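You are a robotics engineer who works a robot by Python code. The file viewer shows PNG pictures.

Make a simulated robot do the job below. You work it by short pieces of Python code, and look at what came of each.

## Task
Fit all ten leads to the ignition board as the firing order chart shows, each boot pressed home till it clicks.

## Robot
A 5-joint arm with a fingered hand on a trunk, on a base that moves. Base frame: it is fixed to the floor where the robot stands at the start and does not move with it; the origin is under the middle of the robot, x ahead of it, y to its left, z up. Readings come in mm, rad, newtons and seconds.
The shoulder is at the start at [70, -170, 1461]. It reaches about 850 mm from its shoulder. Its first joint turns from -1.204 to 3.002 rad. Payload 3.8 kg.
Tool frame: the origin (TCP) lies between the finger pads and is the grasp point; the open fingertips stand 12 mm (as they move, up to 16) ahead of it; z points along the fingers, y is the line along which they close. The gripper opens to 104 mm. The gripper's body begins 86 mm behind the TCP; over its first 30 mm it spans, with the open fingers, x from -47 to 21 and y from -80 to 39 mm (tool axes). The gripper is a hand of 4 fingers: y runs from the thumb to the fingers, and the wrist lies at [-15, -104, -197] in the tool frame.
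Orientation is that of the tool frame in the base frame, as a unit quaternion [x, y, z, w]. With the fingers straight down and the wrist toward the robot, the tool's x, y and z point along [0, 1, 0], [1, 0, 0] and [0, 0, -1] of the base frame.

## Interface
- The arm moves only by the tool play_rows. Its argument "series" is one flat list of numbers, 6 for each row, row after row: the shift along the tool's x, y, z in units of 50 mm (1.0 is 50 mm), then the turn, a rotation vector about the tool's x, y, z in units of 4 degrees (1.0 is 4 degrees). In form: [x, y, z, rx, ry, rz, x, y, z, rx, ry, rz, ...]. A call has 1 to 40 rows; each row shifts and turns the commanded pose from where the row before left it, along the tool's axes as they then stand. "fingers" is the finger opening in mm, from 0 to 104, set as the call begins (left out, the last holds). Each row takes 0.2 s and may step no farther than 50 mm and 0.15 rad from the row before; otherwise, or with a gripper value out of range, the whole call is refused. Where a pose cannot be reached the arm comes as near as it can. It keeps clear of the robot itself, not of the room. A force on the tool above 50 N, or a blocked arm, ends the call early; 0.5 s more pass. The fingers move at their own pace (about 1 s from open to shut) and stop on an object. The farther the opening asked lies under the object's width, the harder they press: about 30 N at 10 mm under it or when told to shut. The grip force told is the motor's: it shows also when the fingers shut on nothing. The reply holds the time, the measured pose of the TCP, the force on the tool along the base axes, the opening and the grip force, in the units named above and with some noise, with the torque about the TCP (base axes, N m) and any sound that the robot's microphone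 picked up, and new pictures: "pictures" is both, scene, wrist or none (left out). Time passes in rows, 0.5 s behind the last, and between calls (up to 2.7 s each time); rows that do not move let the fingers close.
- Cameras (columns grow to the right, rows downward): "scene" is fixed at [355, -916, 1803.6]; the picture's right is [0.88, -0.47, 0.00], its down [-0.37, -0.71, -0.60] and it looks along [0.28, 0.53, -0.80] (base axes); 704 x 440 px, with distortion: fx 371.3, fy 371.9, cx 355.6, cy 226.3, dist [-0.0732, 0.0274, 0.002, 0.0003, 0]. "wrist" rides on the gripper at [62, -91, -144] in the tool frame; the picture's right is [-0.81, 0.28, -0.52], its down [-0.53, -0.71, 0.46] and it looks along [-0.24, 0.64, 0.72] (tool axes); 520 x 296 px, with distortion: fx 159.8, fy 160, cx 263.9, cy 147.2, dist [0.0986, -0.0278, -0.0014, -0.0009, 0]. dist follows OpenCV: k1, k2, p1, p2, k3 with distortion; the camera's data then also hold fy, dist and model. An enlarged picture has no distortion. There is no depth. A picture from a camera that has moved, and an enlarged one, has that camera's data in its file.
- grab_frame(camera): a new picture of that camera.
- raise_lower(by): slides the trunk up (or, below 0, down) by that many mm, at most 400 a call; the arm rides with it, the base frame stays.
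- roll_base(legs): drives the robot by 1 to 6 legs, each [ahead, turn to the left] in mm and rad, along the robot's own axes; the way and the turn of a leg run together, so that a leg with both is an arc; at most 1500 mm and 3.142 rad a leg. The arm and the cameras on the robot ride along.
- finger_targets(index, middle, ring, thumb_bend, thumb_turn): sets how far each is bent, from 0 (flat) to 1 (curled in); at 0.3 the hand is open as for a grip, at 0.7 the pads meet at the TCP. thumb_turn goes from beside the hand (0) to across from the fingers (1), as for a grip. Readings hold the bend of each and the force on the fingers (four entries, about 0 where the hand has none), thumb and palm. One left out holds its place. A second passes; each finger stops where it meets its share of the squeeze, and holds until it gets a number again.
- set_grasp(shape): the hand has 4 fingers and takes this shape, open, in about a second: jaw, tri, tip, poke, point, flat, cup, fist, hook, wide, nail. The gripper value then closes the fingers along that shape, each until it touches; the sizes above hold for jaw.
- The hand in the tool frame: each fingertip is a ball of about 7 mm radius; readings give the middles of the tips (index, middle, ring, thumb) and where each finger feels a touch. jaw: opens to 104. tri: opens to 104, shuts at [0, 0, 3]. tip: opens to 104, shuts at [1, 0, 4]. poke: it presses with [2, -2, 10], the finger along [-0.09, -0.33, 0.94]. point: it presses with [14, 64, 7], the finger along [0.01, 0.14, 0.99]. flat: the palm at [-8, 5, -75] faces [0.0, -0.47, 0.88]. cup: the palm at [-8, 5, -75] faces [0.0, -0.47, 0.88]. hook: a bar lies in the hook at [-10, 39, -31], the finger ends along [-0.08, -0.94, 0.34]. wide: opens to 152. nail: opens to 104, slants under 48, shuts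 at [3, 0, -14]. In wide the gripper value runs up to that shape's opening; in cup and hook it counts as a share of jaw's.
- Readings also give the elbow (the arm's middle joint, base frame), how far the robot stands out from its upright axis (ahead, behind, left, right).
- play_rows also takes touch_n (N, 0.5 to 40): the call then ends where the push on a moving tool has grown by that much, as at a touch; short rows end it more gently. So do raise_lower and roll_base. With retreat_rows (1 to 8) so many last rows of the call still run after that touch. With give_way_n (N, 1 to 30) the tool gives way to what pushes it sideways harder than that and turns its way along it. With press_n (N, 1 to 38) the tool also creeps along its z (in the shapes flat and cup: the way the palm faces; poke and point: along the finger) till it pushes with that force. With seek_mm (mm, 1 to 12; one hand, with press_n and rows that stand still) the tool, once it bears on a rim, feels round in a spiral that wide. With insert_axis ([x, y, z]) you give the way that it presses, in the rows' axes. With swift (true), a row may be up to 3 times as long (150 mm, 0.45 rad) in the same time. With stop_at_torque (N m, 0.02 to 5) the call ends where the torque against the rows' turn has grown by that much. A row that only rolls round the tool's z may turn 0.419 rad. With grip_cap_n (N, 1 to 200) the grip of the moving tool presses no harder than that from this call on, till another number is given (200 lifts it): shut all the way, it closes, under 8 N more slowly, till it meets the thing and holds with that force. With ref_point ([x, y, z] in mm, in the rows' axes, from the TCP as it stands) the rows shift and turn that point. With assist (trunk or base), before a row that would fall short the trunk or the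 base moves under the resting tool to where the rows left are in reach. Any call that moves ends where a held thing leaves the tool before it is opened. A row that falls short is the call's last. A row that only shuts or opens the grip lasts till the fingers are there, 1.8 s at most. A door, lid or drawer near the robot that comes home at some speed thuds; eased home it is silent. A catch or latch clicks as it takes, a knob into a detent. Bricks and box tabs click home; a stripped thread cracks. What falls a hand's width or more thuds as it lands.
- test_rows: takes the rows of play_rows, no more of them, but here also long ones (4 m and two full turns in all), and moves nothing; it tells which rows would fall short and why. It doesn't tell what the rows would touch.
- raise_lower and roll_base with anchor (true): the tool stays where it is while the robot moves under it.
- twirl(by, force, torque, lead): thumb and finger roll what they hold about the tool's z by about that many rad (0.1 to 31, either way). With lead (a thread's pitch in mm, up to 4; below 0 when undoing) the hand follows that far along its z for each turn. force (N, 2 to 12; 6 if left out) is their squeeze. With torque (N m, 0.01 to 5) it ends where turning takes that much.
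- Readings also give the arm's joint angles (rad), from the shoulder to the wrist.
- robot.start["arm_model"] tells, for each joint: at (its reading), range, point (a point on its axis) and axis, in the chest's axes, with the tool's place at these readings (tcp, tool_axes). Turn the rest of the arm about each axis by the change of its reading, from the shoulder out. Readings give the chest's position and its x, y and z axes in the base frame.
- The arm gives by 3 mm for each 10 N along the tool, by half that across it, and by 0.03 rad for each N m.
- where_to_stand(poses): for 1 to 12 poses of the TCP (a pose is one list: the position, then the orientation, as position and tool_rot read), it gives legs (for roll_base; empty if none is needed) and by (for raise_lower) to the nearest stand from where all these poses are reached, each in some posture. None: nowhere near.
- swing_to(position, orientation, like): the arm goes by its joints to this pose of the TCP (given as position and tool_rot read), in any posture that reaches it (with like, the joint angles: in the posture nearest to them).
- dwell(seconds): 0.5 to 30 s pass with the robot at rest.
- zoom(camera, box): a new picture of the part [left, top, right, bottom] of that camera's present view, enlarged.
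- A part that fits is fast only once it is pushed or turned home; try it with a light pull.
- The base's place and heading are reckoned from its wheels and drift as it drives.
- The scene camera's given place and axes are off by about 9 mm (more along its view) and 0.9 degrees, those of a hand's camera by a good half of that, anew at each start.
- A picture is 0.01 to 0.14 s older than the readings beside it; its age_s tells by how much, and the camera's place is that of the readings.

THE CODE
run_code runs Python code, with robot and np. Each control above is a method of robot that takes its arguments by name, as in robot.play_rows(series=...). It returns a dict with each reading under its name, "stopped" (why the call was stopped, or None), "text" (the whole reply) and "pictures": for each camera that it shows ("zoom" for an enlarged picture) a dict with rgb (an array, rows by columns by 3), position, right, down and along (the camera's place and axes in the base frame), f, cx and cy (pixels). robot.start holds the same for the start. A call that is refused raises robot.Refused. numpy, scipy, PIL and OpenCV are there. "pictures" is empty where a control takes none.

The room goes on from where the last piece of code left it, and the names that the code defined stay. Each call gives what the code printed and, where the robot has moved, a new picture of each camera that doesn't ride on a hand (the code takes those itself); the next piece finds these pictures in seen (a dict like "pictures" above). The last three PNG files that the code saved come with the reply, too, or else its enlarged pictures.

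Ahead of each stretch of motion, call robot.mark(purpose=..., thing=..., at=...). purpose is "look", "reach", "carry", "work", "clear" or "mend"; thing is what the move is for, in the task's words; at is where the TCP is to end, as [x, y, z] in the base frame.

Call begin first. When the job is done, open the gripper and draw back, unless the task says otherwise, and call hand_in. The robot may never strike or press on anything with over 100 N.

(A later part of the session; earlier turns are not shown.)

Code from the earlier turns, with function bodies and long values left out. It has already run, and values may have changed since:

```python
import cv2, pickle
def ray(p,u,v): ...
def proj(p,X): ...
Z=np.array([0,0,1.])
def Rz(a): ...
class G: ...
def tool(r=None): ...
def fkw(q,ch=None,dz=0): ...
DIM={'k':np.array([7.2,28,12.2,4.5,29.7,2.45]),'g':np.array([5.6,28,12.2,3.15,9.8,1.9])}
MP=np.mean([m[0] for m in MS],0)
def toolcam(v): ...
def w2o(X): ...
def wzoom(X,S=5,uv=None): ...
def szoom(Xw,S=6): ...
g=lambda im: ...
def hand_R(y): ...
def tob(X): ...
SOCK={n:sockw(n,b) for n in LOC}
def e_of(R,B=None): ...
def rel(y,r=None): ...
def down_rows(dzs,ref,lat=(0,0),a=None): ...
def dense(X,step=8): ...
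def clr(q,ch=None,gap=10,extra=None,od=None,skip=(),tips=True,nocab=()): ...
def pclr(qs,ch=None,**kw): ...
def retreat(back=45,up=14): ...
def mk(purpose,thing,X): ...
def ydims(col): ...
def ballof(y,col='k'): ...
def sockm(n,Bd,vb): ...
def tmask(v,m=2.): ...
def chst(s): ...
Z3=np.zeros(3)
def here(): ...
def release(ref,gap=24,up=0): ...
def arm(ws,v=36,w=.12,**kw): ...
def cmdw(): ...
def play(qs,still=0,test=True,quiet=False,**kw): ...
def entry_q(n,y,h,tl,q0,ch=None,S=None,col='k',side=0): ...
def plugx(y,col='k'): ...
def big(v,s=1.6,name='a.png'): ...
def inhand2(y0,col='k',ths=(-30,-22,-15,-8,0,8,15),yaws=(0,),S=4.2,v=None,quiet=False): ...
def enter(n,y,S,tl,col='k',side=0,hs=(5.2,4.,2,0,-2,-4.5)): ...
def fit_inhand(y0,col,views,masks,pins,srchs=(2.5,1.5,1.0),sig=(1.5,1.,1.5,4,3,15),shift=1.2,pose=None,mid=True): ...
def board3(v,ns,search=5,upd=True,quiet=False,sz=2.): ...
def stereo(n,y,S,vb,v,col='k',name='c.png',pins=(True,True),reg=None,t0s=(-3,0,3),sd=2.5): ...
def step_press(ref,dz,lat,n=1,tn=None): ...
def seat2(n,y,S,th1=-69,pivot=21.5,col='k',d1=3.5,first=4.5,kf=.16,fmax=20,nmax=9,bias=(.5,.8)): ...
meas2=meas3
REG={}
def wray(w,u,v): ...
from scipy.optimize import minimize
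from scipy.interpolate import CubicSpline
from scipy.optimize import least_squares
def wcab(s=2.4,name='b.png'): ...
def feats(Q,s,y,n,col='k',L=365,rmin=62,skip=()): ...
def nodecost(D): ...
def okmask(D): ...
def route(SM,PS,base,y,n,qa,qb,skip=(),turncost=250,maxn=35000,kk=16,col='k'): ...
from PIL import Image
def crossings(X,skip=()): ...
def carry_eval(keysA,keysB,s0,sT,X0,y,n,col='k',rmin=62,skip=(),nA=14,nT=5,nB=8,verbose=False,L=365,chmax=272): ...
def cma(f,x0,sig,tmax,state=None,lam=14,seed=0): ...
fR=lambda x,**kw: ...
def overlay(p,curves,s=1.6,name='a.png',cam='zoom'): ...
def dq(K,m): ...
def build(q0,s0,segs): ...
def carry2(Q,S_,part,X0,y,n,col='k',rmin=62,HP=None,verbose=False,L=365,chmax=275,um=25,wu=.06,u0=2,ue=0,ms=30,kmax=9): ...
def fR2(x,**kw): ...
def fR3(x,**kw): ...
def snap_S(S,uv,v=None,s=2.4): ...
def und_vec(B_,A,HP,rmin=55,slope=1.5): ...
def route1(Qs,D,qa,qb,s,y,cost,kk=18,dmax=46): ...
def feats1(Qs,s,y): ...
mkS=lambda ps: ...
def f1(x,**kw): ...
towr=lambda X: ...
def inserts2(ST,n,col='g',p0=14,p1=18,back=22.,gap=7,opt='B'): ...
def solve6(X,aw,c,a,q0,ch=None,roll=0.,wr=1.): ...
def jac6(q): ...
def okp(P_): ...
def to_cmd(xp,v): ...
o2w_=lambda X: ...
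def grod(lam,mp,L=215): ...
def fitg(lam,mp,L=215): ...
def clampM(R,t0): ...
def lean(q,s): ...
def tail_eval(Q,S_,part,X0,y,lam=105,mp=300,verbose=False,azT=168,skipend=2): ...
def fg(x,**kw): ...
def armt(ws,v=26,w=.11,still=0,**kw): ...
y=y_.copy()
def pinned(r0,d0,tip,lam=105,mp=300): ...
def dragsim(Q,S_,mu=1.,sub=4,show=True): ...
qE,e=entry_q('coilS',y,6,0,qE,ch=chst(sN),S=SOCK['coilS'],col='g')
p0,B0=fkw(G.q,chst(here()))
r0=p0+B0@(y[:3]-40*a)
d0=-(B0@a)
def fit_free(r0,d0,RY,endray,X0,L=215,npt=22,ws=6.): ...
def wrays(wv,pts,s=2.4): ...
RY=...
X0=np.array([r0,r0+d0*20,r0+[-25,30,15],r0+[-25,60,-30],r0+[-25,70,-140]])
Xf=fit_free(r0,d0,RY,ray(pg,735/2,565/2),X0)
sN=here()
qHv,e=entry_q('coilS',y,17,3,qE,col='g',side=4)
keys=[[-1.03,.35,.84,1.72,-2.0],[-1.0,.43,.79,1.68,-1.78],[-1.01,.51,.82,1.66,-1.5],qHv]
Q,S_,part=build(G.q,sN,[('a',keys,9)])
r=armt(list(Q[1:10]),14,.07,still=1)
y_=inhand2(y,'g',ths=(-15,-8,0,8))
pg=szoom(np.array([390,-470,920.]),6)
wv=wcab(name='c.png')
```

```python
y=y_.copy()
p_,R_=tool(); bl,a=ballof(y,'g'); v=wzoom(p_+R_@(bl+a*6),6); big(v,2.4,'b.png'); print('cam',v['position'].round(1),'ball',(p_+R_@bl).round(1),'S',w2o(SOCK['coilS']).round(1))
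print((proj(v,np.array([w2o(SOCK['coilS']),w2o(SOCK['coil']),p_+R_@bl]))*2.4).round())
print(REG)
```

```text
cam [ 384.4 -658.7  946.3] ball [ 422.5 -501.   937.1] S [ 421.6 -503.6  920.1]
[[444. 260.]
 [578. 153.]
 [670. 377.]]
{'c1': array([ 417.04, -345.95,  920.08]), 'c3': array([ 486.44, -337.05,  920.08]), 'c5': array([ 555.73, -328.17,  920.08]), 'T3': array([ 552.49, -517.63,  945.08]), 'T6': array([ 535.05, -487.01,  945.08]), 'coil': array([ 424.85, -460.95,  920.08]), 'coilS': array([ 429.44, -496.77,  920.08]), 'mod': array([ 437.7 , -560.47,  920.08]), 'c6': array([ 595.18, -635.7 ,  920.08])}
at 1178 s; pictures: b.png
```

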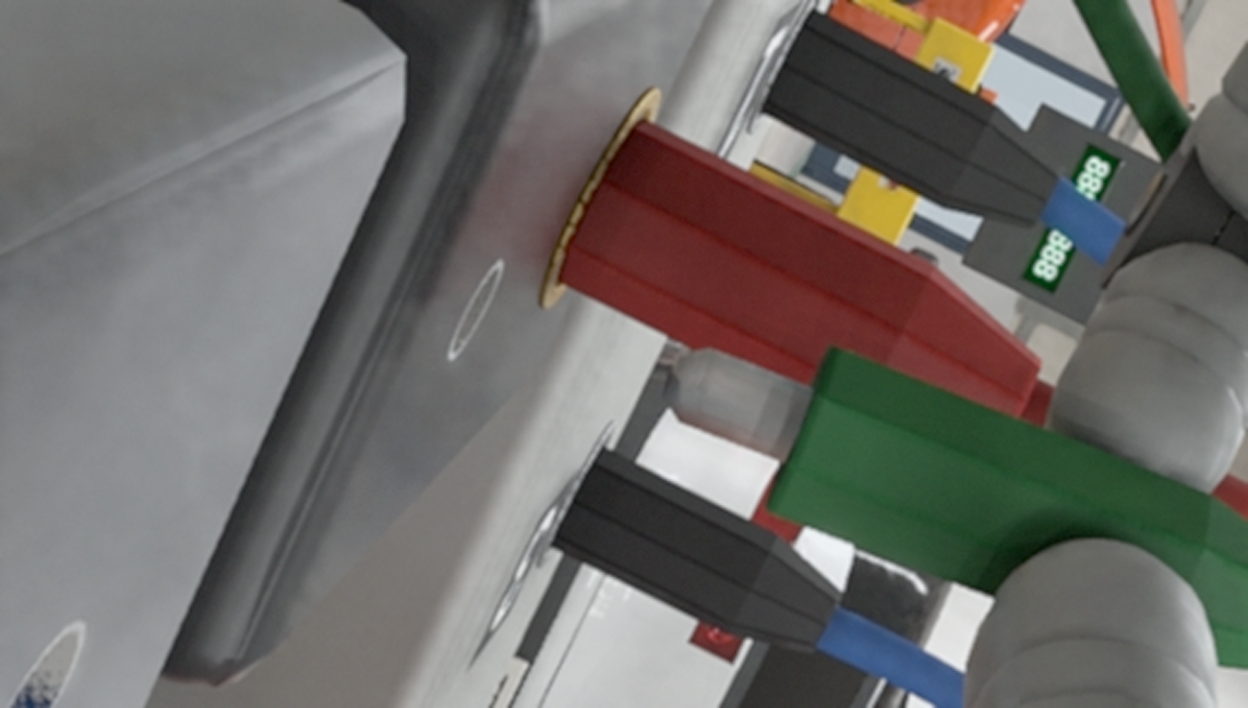

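```python
DIM['g'][4]=9.4; DIM['g'][5]=2.5; print(ydims('g'))
y,S=meas2('coilS',y,['coil','coilS','mod'],'g'); print(S-w2o(SOCK['coilS'])); big(G.vb,2.2,'b.png')
ys,Ss=stereo('coilS',y,S,G.vb,G.v,'g')
```

```text
[ 5.6  28.   12.2   3.15  9.4   2.5 ]
board [ 4.7  8.2  1.2 -5.4 -0.5  1. ] [('coil', np.float64(0.35), np.float64(-2.2), 0.0), ('coilS', np.float64(0.4), np.float64(0.6), 34.0), ('mod', np.float64(0.27), np.float64(-4.9), 0.0)]
y [ 23.8  -0.9  -5.3 -71.3   0.9  -2.8] [86] 0.28 ball-S [-4.  -5.1 18.7] dir [ 0.1   0.05 -0.99] Sz -0.2
[-0.39 -1.3  -0.16]
stereo y [ 24.4  -2.4  -7.3 -77.   -3.    0.1] t -2.7 [-0.3  0.  -0. ] [98, 71] 121 ball-S [-4.  -5.8 18.1] dir [ 0.08 -0.07 -0.99]
at 1178 s; pictures: a.png, b.png, c.png
```

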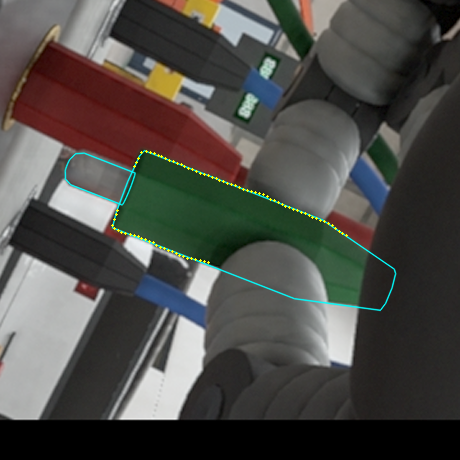

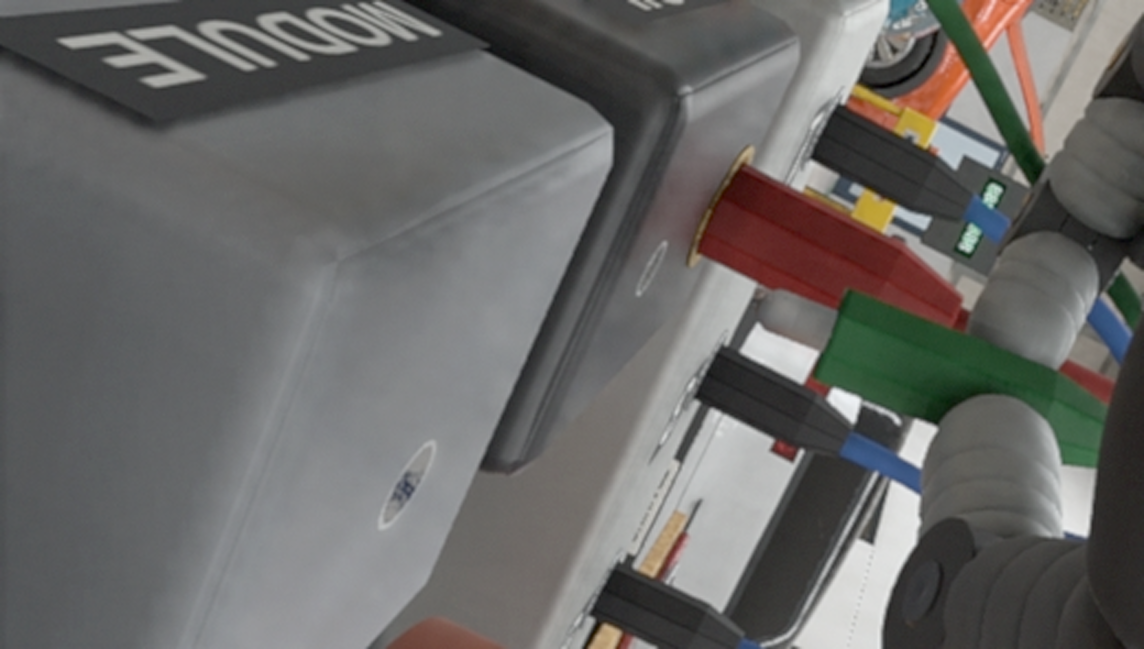

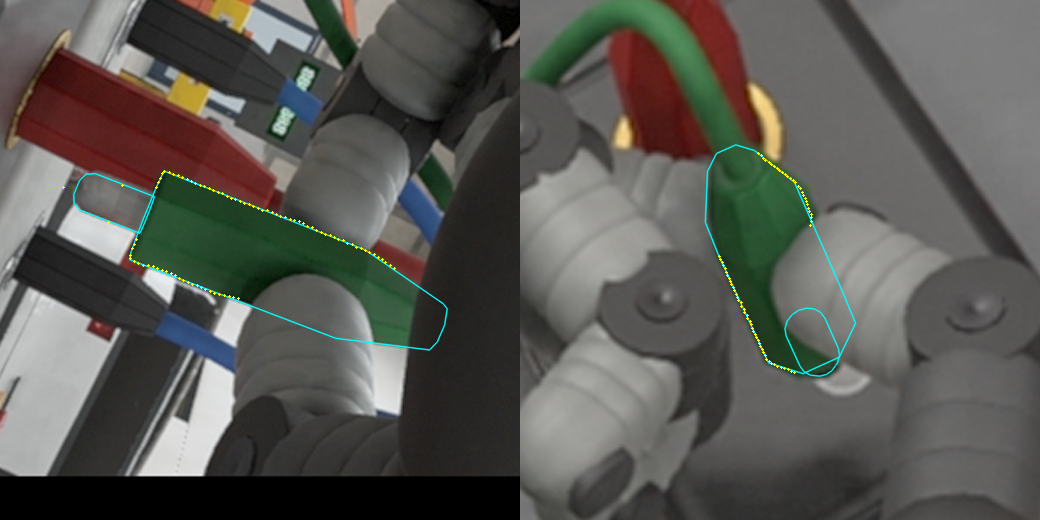

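```python
vb=G.vb; print((proj(vb,np.array([G.Bd[n] for n in ('coil','coilS','mod')]))*2.2).round())
Bd,xb=board3(vb,['coil','coilS','mod'],search=2.5,upd=False); print((proj(vb,np.array([Bd[n] for n in ('coil','coilS','mod')]))*2.2).round())
S=sockm('coilS',Bd,vb); pm,Rm=cmdw(); bl,a=ballof(y,'g'); print('ball-S',(pm+Rm@bl-S).round(1))
ys,Ss=stereo('coilS',y,S,vb,G.v,'g',sd=4)
```

```text
[[711. 206.]
 [643. 269.]
 [407. 483.]]
board [ 1.9  5.1  0.2  1.9  0.3 -1.2] [('coil', np.float64(0.36), np.float64(-2.2), 0.0), ('coilS', np.float64(0.3), np.float64(-1.0), 11.0), ('mod', np.float64(0.32), np.float64(-0.2), 0.0)]
[[710. 208.]
 [640. 271.]
 [406. 483.]]
ball-S [ -5.8 -10.2  19.6]
stereo y [ 23.6  -0.8  -5.  -71.    1.3 -12. ] t -5.3 [-0.2  0.  -0. ] [86, 49] 100 ball-S [-4.3 -4.7 18.8] dir [ 0.1   0.06 -0.99]
at 1178 s; pictures: c.png
```

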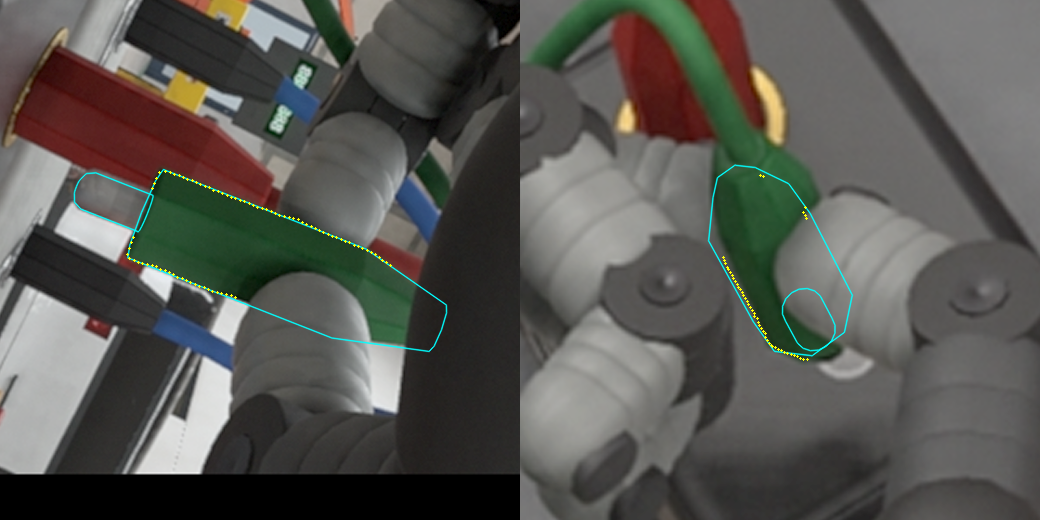

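```python
def ridge_ring(v,X,rad=3.6,search=6.,name=None,kk=9):
    I=cv2.GaussianBlur(v['rgb'].astype(np.float32).mean(2),(0,0),.5); T=cv2.morphologyEx(I,cv2.MORPH_TOPHAT,cv2.getStructuringElement(cv2.MORPH_ELLIPSE,(kk,kk))); T=cv2.GaussianBlur(np.minimum(T,90),(0,0),.5)
    aa=np.linspace(0,2*np.pi,90,endpoint=False); O=rad*np.c_[np.cos(aa),np.sin(aa),0*aa]; u0=proj(v,X); U=proj(v,X+O)-u0; ppm=v['f']/((X-v['position'])@v['along'])
    def sc(d): q=(u0+U*(1+d[2]/100)+d[:2]).astype(np.float32); return -np.sqrt(cv2.remap(T,q[None,:,0],q[None,:,1],cv2.INTER_CUBIC).clip(0)).mean()
    gs=np.arange(-search*ppm,search*ppm+.1,.7); b=min((sc(np.array([a,b_,0])),a,b_) for a in gs for b_ in gs); x0=np.r_[b[1:],0]
    r=minimize(sc,x0,method='Nelder-Mead',options=dict(xatol=.01,fatol=1e-6,initial_simplex=x0+np.array([[0,0,0],[.5,0,0],[0,.5,0],[0,0,3]]))); u=u0+r.x[:2]
    k_=7; M=np.array([[k_,0,200-k_*u[0]],[0,k_,200-k_*u[1]]]); im=cv2.warpAffine(v['rgb'],M,(400,400),flags=cv2.INTER_CUBIC)
    for w in (u+U*(1+r.x[2]/100))[::3]: cv2.circle(im,tuple(int(round(c)) for c in M@np.r_[w,1]),1,(255,0,255),-1)
    o,d=ray(v,*u); return o+d*((X-o)@d),r.x[2],-r.fun,im
pv,Rv=toolcam(vb); ims=[]; RR={}
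for n in ('coilS','mod'):
    vz=wzoom(G.Bd[n],6); pz,Rz_=toolcam(vz); Xn=pz+Rz_@(Rv.T@(G.Bd[n]-pv)); X,k_,s,im=ridge_ring(vz,Xn,search=3); RR[n]=pm+Rm@(Rz_.T@(X-pz)); ims.append(im); print(n,(X-Xn).round(2),'scale %.1f score %.1f'%(k_,s))
sv=szoom(SOCK['mod'],6); X,k_,s,im=ridge_ring(sv,REG['mod'],search=2,kk=5); print('scene mod',(X-REG['mod']).round(2),k_,s); ims.append(im); Image.fromarray(np.hstack(ims)).save('b.png')
cam=pm+Rm@MP; dS=(RR['coilS']-cam)/np.linalg.norm(RR['coilS']-cam); dM=(RR['mod']-cam)/np.linalg.norm(RR['mod']-cam); dv=w2o(SOCK['mod'])-w2o(SOCK['coilS'])
t_=np.linalg.lstsq(np.c_[-dS,dM],dv,rcond=None)[0]; S=cam+dS*t_[0]; print('by the two rings',t_.round(1),(cam+dM*t_[1]-S-dv).round(2),'vs',np.linalg.norm(RR['coilS']-cam).round(1),'ball-S',(pm+Rm@bl-S).round(1),'Sz',S[2].round(1))
ys,Ss=stereo('coilS',y,S,vb,G.v,'g',sd=4,t0s=(-6,-3,0,3))
```

```text
coilS [-0.51  0.26  0.89] scale 2.0 score 5.7
mod [ 0.06 -0.02  0.03] scale 3.1 score 4.9
scene mod [-0.39  0.39  0.12] -2.3335374669070768 4.532865524291992
by the two rings [179.2 124.1] [-0.1  -0.01 -0.34] vs 178.5 ball-S [-3.6 -6.  17.9] Sz 920.7
stereo y [ 24.5  -2.2  -7.  -75.8  -2.3   2.3] t -3.4 [-0. -0. -0.] [97, 68] 118 ball-S [-3.5 -5.6 17. ] dir [ 0.08 -0.04 -1.  ]
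at 1178 s; pictures: b.png, c.png
```

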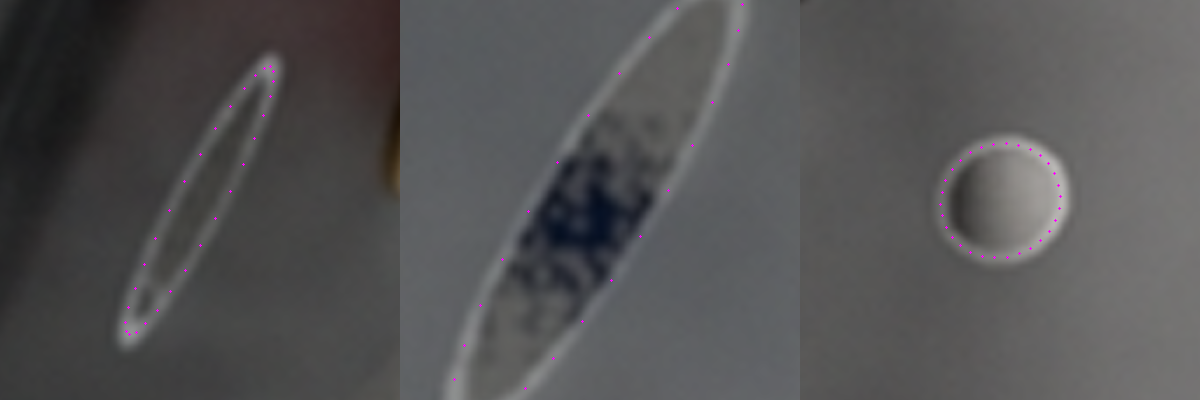

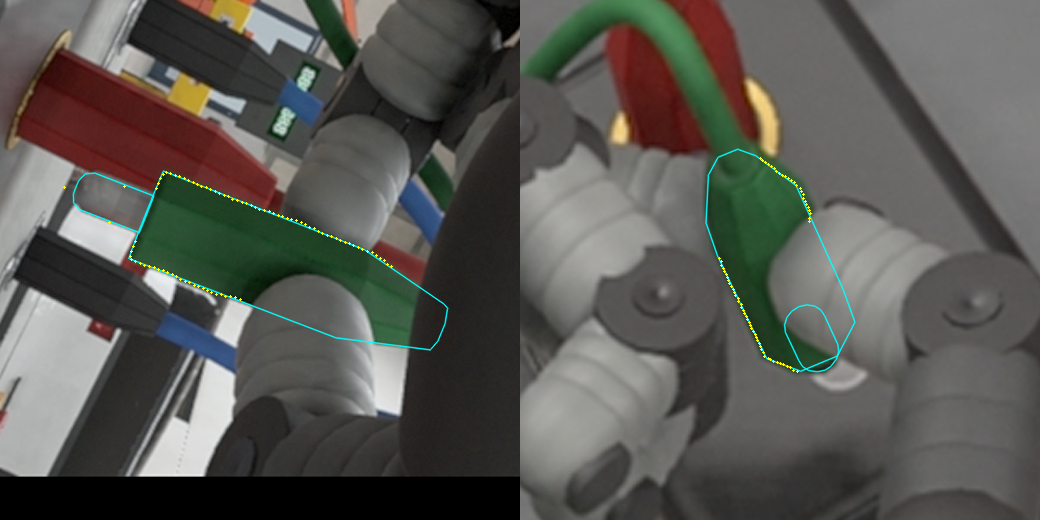

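```python
y,S=ys.copy(),Ss.copy(); qs=[]; q=G.q
for h,tl,sd in ((12,1,1),(6.2,0,0)): q,e=entry_q('coilS',y,h,tl,q,S=S,col='g',side=sd); qs.append(q); print(q.round(2),e,clr(q,gap=5))
q2,_=entry_q('coilS',y,-9,0,q,S=S,col='g'); print(q2.round(2),clr(q2,gap=5),clr(q2,gap=5,skip=('coil',)))
r=arm(qs,10,.05,still=1)
def measg(n,y,S,sd=2.5):
    pm,Rm=cmdw(); p_,R_=tool(); bl,a=ballof(y,'g')
    v=wzoom(p_+R_@(y[:3]-a*2),5); yy,sh,nn,res=fit_inhand(y,'g',[v],[tmask(v)],[True],sig=(1,.5,1.5,3,2,25),srchs=(2.,1.4,1,.7))
    vz=wzoom(p_+R_@(Rm.T@(S+[0,0,4]-pm)),6); pz,Rz_=toolcam(vz); Xn=pz+Rz_@(Rm.T@(S-pm)); X,k_,s,im=ridge_ring(vz,Xn,search=2.5); S1=pm+Rm@(Rz_.T@(X-pz)); print('ring moved',(S1-S).round(2),'scale %.1f score %.1f'%(k_,s),'y',yy.round(1))
    y2,S2=stereo(n,yy,S1,vz,v,'g',sd=sd); G.v=vz
    I=cv2.resize(g(vz['rgb']),None,fx=2,fy=2,interpolation=cv2.INTER_CUBIC); I[:300,-300:]=cv2.resize(im,(300,300)); Image.fromarray(I).save('b.png'); return y2,S2
y,S=measg('coilS',y,S)
```

```text
[-1.01  0.59  0.87  1.61 -1.11] 40.65007860628626 ((12.7, 'idx1', 'boot coil'), (13.8, 'idx1', 'r'))
[-0.99  0.58  0.85  1.61 -1.08] 38.86543174716228 ((10.2, 'idx1', 'boot coil'), (12.9, 'idx1', 'r'))
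[-0.93  0.54  0.76  1.63 -1.07] ((7.2, 'idx1', 'boot coil'), (17.4, 'idx1', 'r')) ((7.2, 'idx1', 'boot coil'), (17.4, 'idx1', 'r'))
t 1178.9 stop None pos [ 431.6 -490.5  955.5] F [-0.5, -0.2, 0.0] M [-0.02, -0.06, -0.01] gap 4.9 grip 25.8 hc 1454.0 psi 53.0 {'touch': [[3.1, 5.2, -13.3], None, None, [4.8, -7.1, -13.0]], 'stops so far': 2}
ring moved [ 1.19 -0.32  0.51] scale 2.4 score 4.4 y [ 24.6  -2.2  -6.9 -76.2  -2.2  -8.9]
stereo y [ 24.6  -2.8  -7.9 -78.4  -3.9  -3.1] t 0.2 [-0.1  0.   0. ] [86, 63] 94 ball-S [-1.6 -1.4  5.8] dir [-0.01 -0.05 -1.  ]
at 1179 s; pictures: scene, c.png, b.png
```

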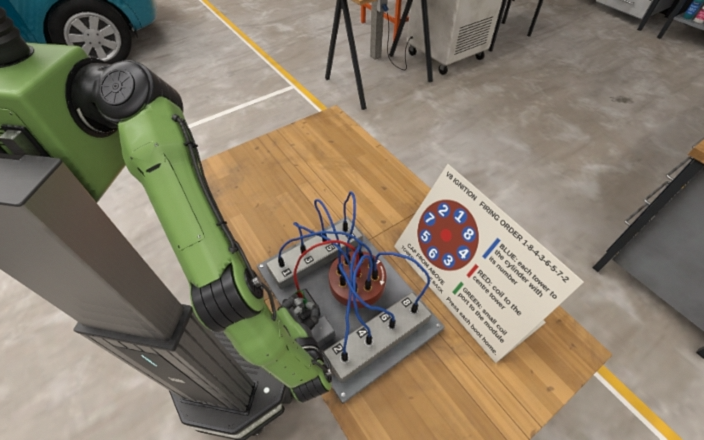

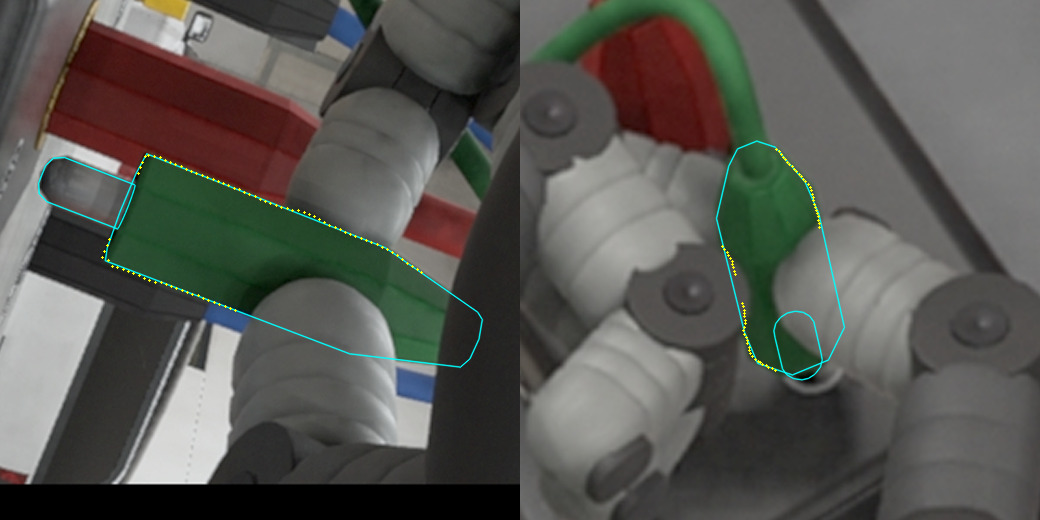

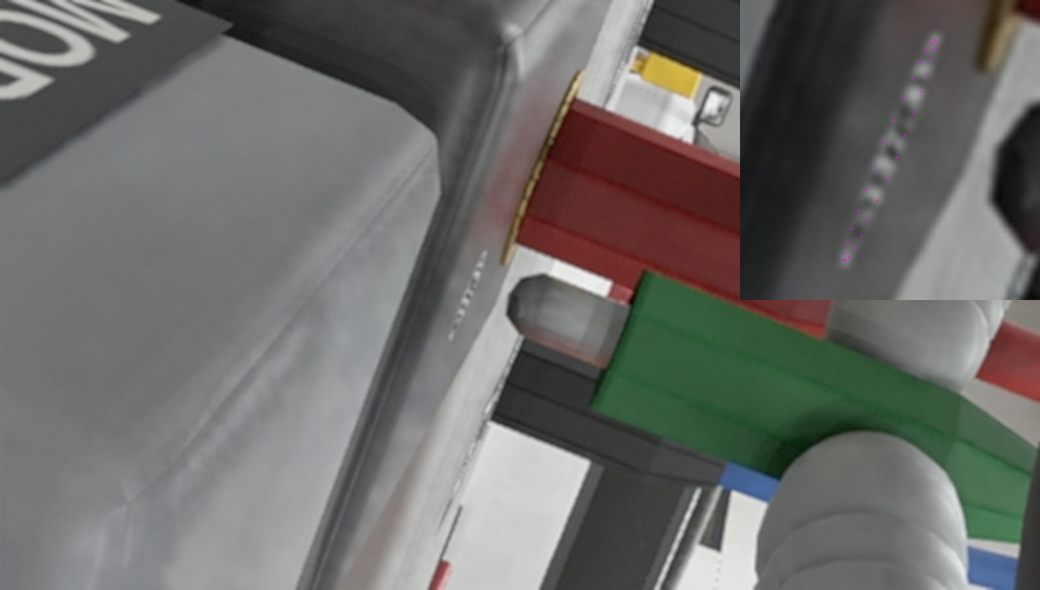

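```python
bl,a=ballof(y,'g'); pm,Rm=cmdw(); y3=y.copy(); y3[3]=-77.; y3[4]=-2.8; b3,a3=ballof(y3,'g'); y3[:3]+=bl-b3; y=y3; y[5]=0; S=S+np.array([-.1,-.2,0])
mk('work','green lead into the small coil port',S+[0,0,20])
r=enter('coilS',y,S,0,'g',hs=(4.6,3.6,2.2,.8,-.6,-2.))
```

```text
t 1181.0 stop stopped in row 6: the force on the tool changed by as much as was asked; the commanded pose now lies on the row's line, as far along as the tool got pos [ 433.7 -489.7  949.8] F [-1.1, 0.1, -0.5] M [0.0, 0.02, 0.01] gap 4.5 grip 26.0 hc 1454.0 psi 53.0 {'touch': [[3.3, 5.0, -12.5], None, None, [3.3, -6.9, -12.4]], 'stops so far': 2, 'stopped in row 6': "the force on the tool changed by as much as was asked; the commanded pose now lies on the row's line, as far along as the tool got"}
ball-S [-0.8 -0.2 -0.7]
at 1181 s; pictures: scene, b.png
```

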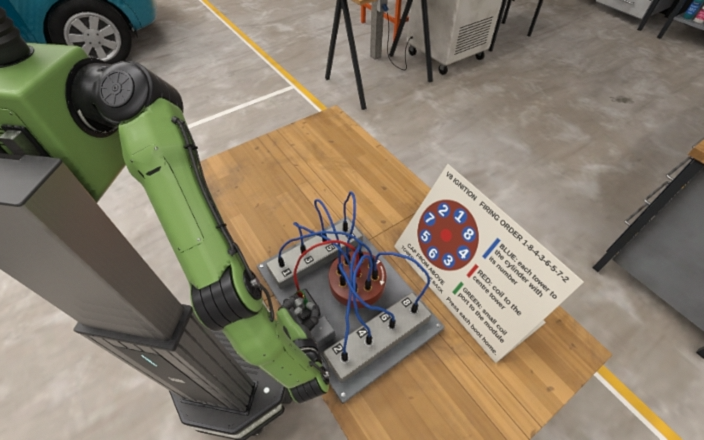

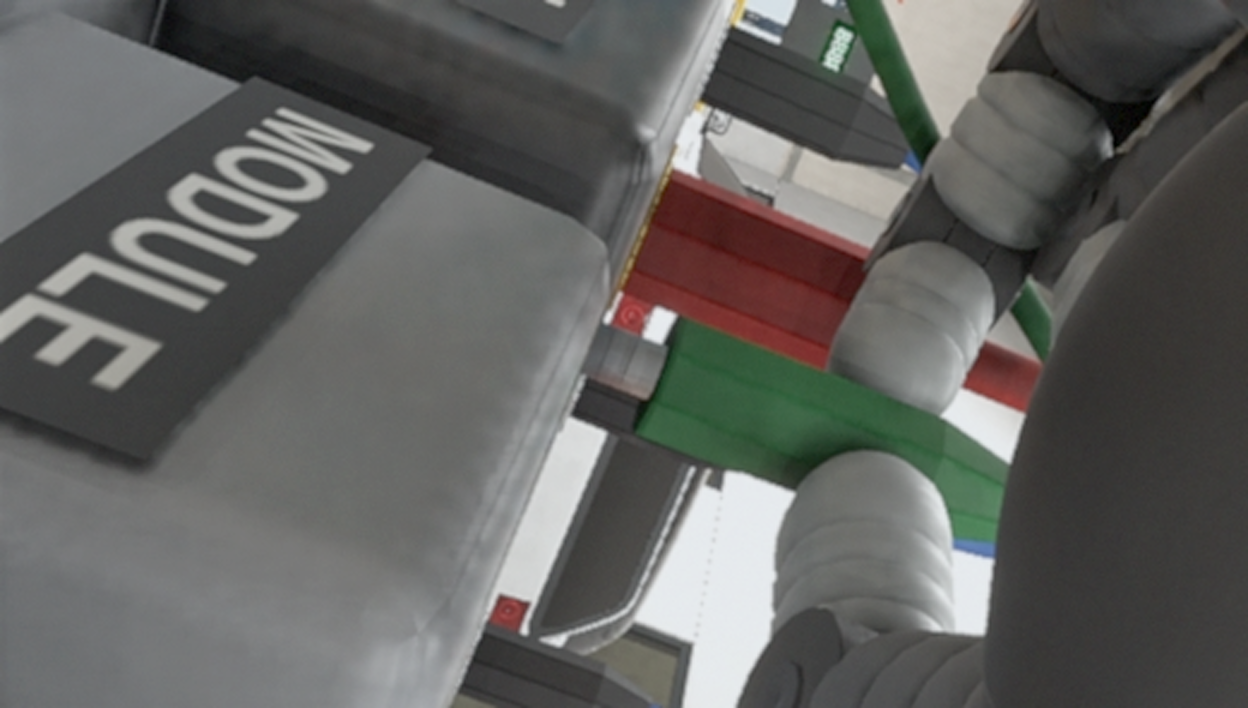

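```python
pm,Rm=cmdw(); p_,R_=tool(); bl,a=ballof(y,'g')
v=wzoom(p_+R_@(y[:3]-a*2),5); yy,sh,nn,res=fit_inhand(y,'g',[v],[tmask(v)],[True],sig=(1,.5,1.5,3,2,25),srchs=(2.,1.4,1,.7)); print(yy.round(1),y.round(1)); rel(yy); print(G.last['fingertips'],G.last['finger forces'])
y4,S4=stereo('coilS',yy,S,v,v,'g',sd=1.5,t0s=(0,))
sv=szoom(SOCK['coilS']+[0,0,15],6); im=cv2.resize(sv['rgb'],None,fx=6,fy=6,interpolation=cv2.INTER_CUBIC); t=np.linspace(0,2*np.pi,40)
for z_,rr,colr in ((0,4.,(0,255,255)),(7,5.5,(255,255,0)),(35,5.5,(255,0,255))):
    for u in proj(sv,REG['coilS']+np.c_[np.cos(t)*rr,np.sin(t)*rr,0*t+z_])*6+2.5: cv2.circle(im,(int(u[0]),int(u[1])),2,colr,-1)
c_=(proj(sv,REG['coilS'][None])[0]*6).astype(int); Image.fromarray(im[c_[1]-560:c_[1]+200,c_[0]-400:c_[0]+400]).save('a.png')
```

```text
[ 24.3  -2.8  -7.6 -77.6  -3.7  -8.8] [ 24.7  -3.   -8.1 -77.   -2.8   0. ]
   index back 22.3 boot outward by 0.5 side 10.0
   middle back 42.1 boot outward by 41.9 side -2.2
   thumb back 22.4 boot outward by 2.1 side -10.7
[[3.3, 8.7, -12.7], [-7.9, -2.2, -57.6], [-25.0, -3.5, -65.5], [2.2, -12.0, -14.6]] [25.3, 0.0, 0.0, 0.1, 24.3, 0.0]
stereo y [ 24.3  -3.5  -8.6 -80.3  -5.7  -4.1] t -1.9 [-0.3  0.  -0. ] [83, 75] 92 ball-S [-0.3  0.4 -0.3] dir [-0.01 -0.08 -1.  ]
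at 1181 s; pictures: c.png, a.png
```

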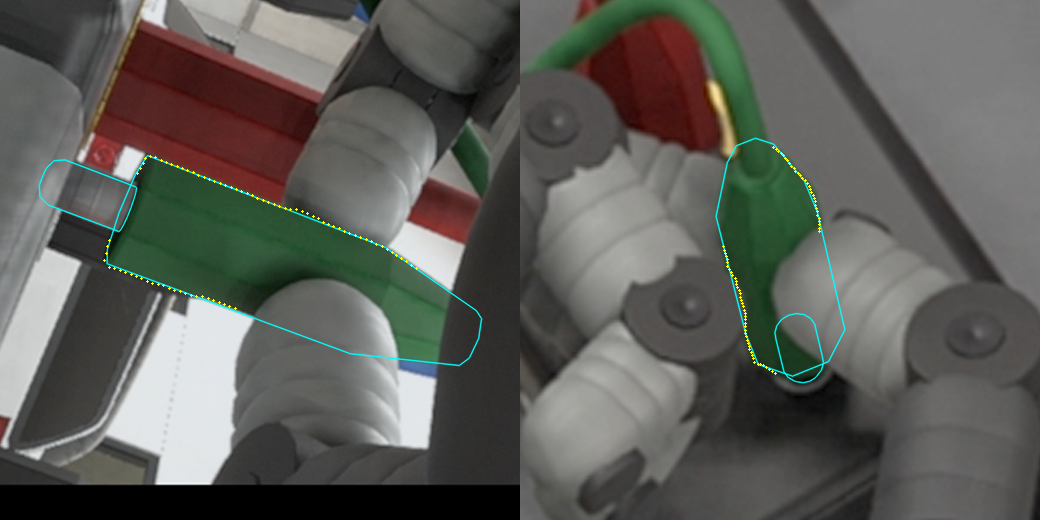

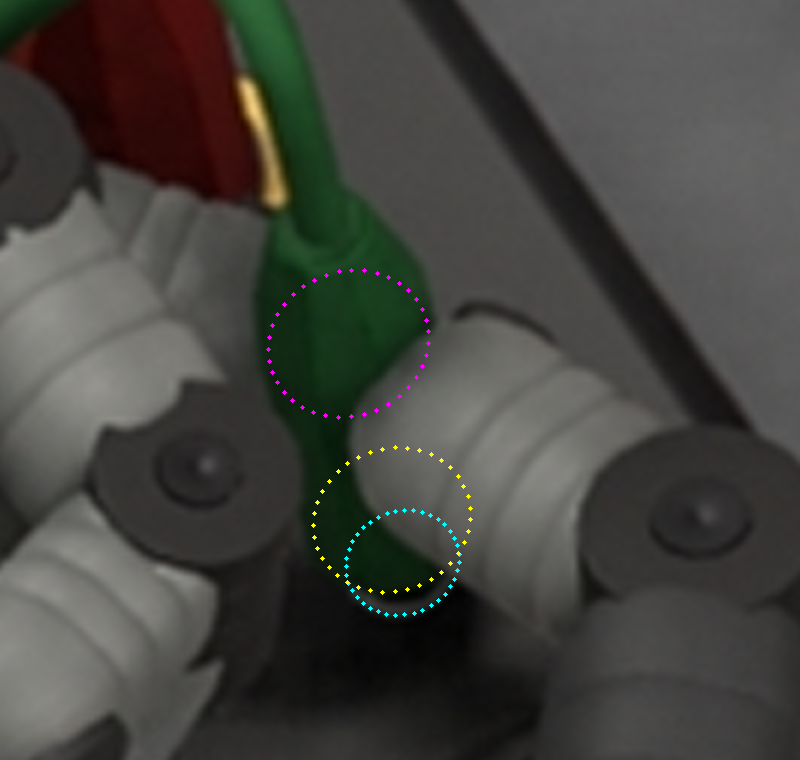

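```python
y=(y4+yy)/2; y[:3]=y4[:3]*.6+yy[:3]*.4; y[3:5]=y4[3:5]*.6+yy[3:5]*.4; y[5]=0; bl,a=ballof(y,'g'); pm,Rm=cmdw(); S=S.copy(); S[:2]=(pm+Rm@bl)[:2]+[.2,0]; print((Rm@a).round(2))
y2,r=seat2('coilS',y,S,y[3],22.3,'g',d1=1.5,first=3.,fmax=15,bias=(.3,.4),ff=1.,nmax=7)
```

```text
[-0.01 -0.05 -1.  ]
left 2.0 [-0.96  0.48  7.95] [-0.07, 0.09, -0.02] None 
left -0.9 [-2.37  1.93 10.8 ] [-0.01, 0.1, -0.03] None 
left -2.7 [-1.38  1.97  9.75] [-0.03, 0.1, -0.04] snap 
lat [-0.1 -1.1] [26.1, 0.1, 0.0, 0.1, 24.1, 0.0]
at 1184 s; pictures: scene, b.png
```

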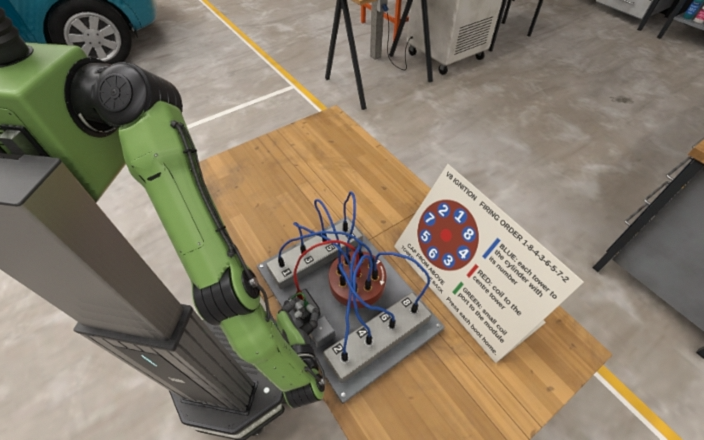

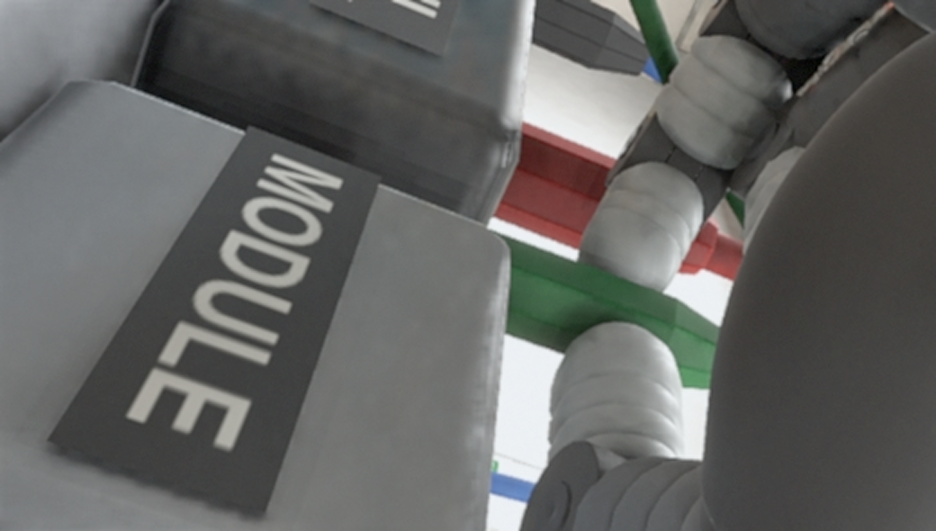

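```python
ref=y2[:3]-22.3*hand_R(y2)[:,0]; r=step_press(ref,1.6,(-.6,0))
pg=szoom(np.array([390,-470,920.]),6); Image.fromarray(cv2.resize(pg['rgb'],None,fx=2,fy=2,interpolation=cv2.INTER_CUBIC)).save('b.png'); wv=wcab(name='c.png')
ws=retreat(40,16); print(np.round(ws,2),pclr(ws,gap=18)); print(clr(G.q,gap=18))
```

```text
t 1185.1 stop None pos [ 432.7 -492.3  942. ] F [-0.8, 2.7, 13.1] M [-0.06, 0.15, -0.03] gap 4.5 grip 26.7 hc 1454.0 psi 53.0 {'mean force': [-0.61, 2.59, 13.13], 'touch': [[3.1, 5.0, -11.3], None, None, [1.6, -6.8, -13.3]], 'stops so far': 2}
[[-0.84  0.49  0.56  1.81 -1.07]
 [-0.9   0.48  0.58  1.85 -1.09]] ((17.0, 'th1', 'mod', 0), (28.1, 'idx1', 'r', 0))
((6.4, 'idx1', 'boot coil'), (17.0, 'idx1', 'r'))
at 1185 s; pictures: scene, b.png, c.png
```

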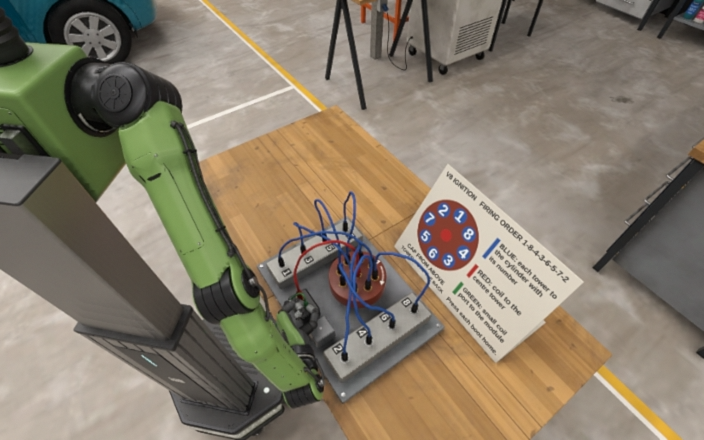

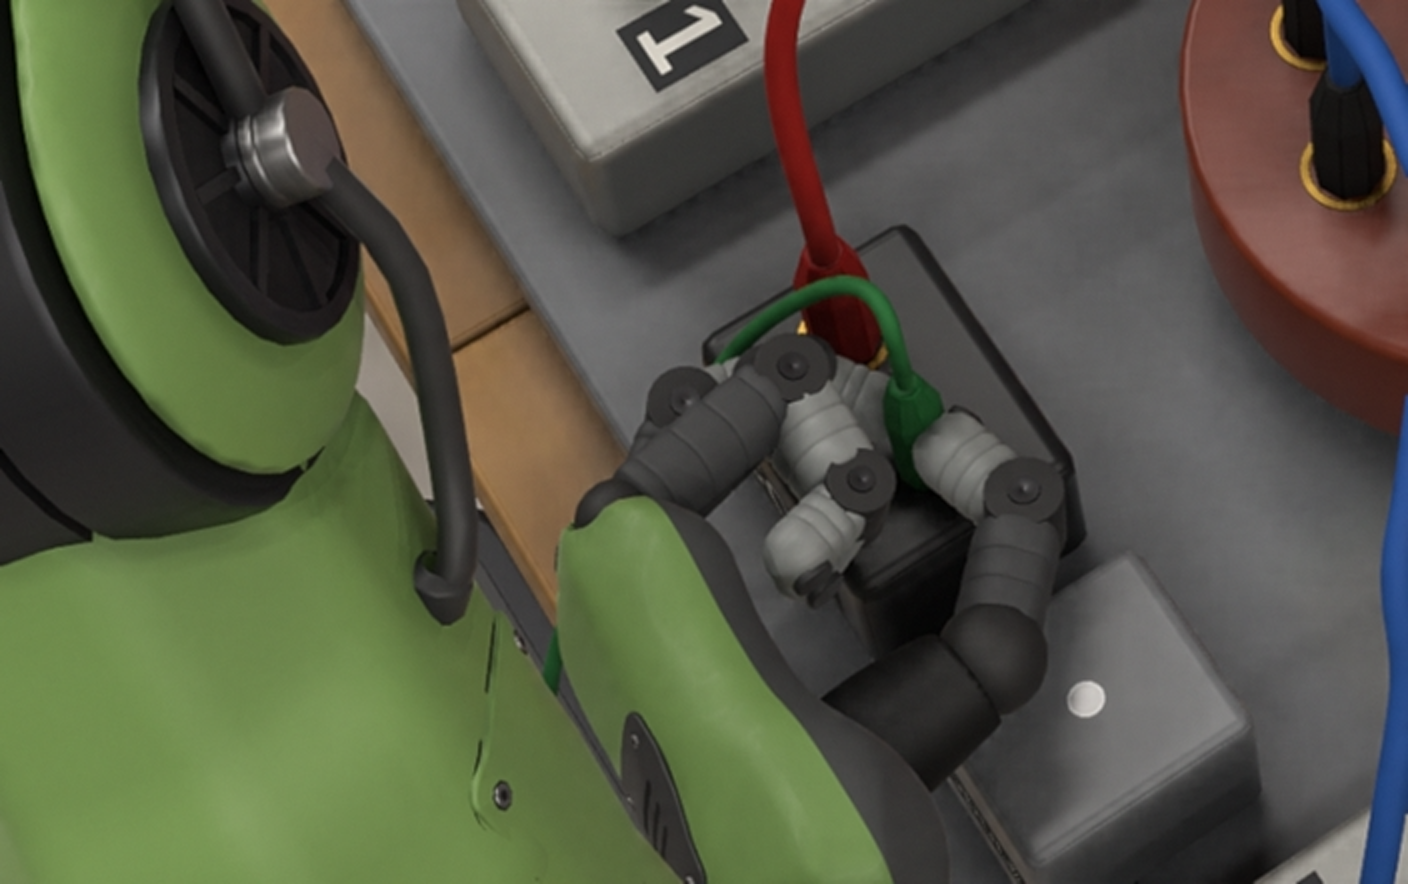

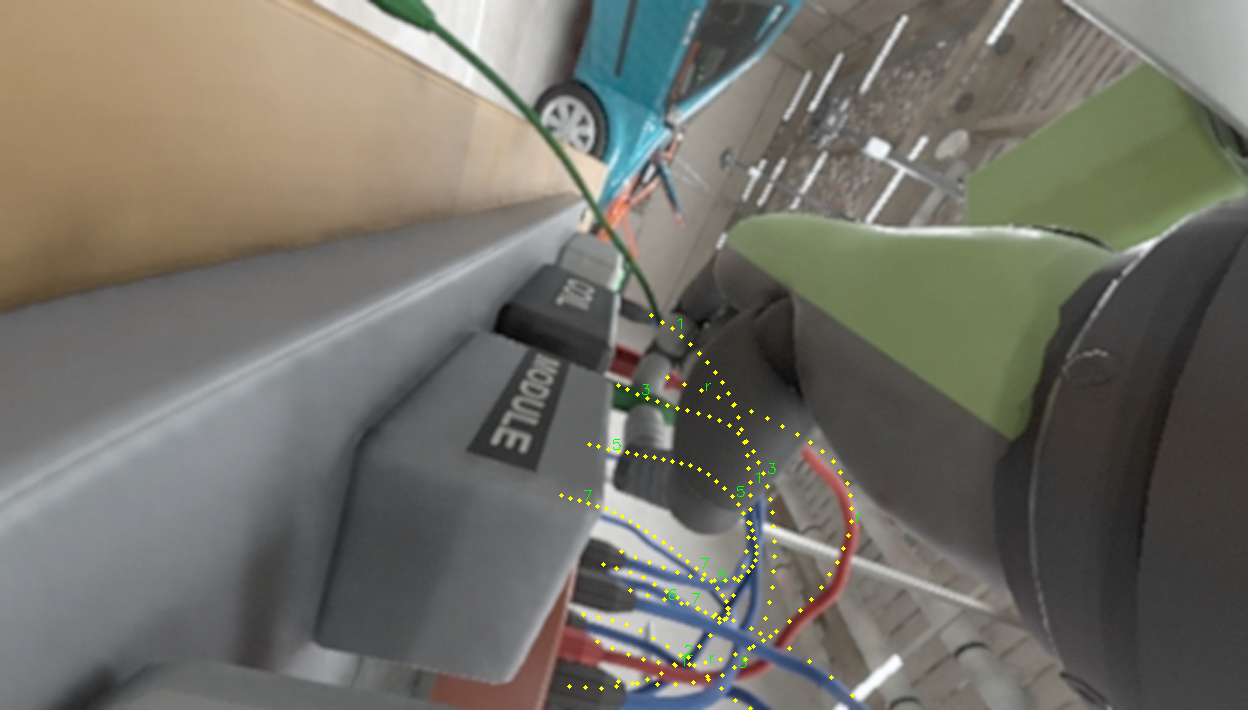

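```python
ws=retreat(48,7); print(np.round(ws,2),pclr(ws,gap=18))
qs=[down_rows([d],ref,lat=np.array([0,1.6])*d/-5.4)[0] for d in (-2.4,-4.2,-5.4)]; r=play(qs,still=2,test=False); f=r['mean force'][2]
if f>-2.: r=play(down_rows([-(f+4)/2.6],ref,lat=(0,.5)),still=2,test=False); f=r['mean force'][2]
print('pull',f)
```

```text
[[-0.83  0.48  0.54  1.82 -1.07]
 [-0.86  0.45  0.51  1.86 -1.1 ]] ((13.3, 'th1', 'mod', 0), (31.9, 'idx1', 'r', 0))
t 1186.2 stop None pos [ 435.1 -491.2  944. ] F [-2.0, 1.5, -6.2] M [0.04, -0.04, -0.08] gap 4.5 grip 25.9 hc 1453.5 psi 53.0 {'mean force': [-2.08, 0.98, -5.36], 'touch': [[3.3, 5.2, -11.7], None, None, [2.6, -7.0, -12.4]], 'stops so far': 2}
pull -5.36
at 1186 s; pictures: scene
```

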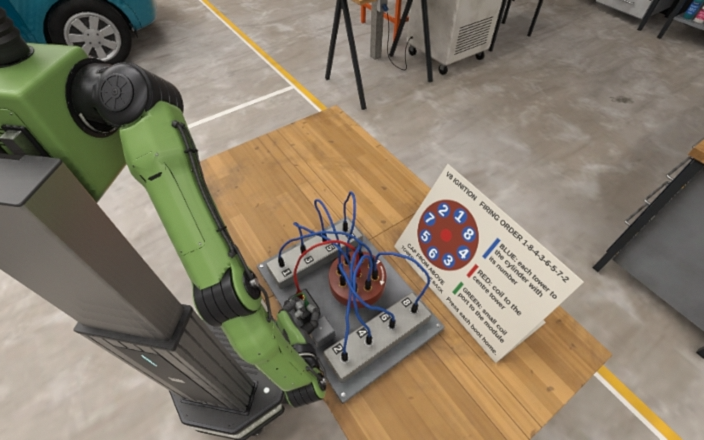

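```python
ws=retreat(55,8); mk('clear','green lead in the small coil port',fkw(ws[-1])[0]); release(ref,17); G.done.append('coilS'); ws=retreat(55,8); print(np.round(ws,2),pclr(ws,gap=17)); r=arm(ws,v=16)
pg=szoom(np.array([390,-490,900.]),6); Image.fromarray(cv2.resize(pg['rgb'],None,fx=2,fy=2,interpolation=cv2.INTER_CUBIC)).save('b.png'); wv=wcab(name='c.png')
```

```text
[[-0.88  0.49  0.61  1.79 -1.08]
 [-0.91  0.45  0.57  1.84 -1.11]] ((16.2, 'idx0', 'boot coilS', 0), (33.0, 'idx1', 'r', 0))
t 1189.3 stop None pos [ 387.5 -522.2  954.8] F [0.1, -0.8, 0.1] M [0.02, 0.0, -0.01] gap 17.1 grip 0.0 hc 1453.6 psi 53.0 {'stops so far': 2}
at 1190 s; pictures: scene, b.png, c.png
```

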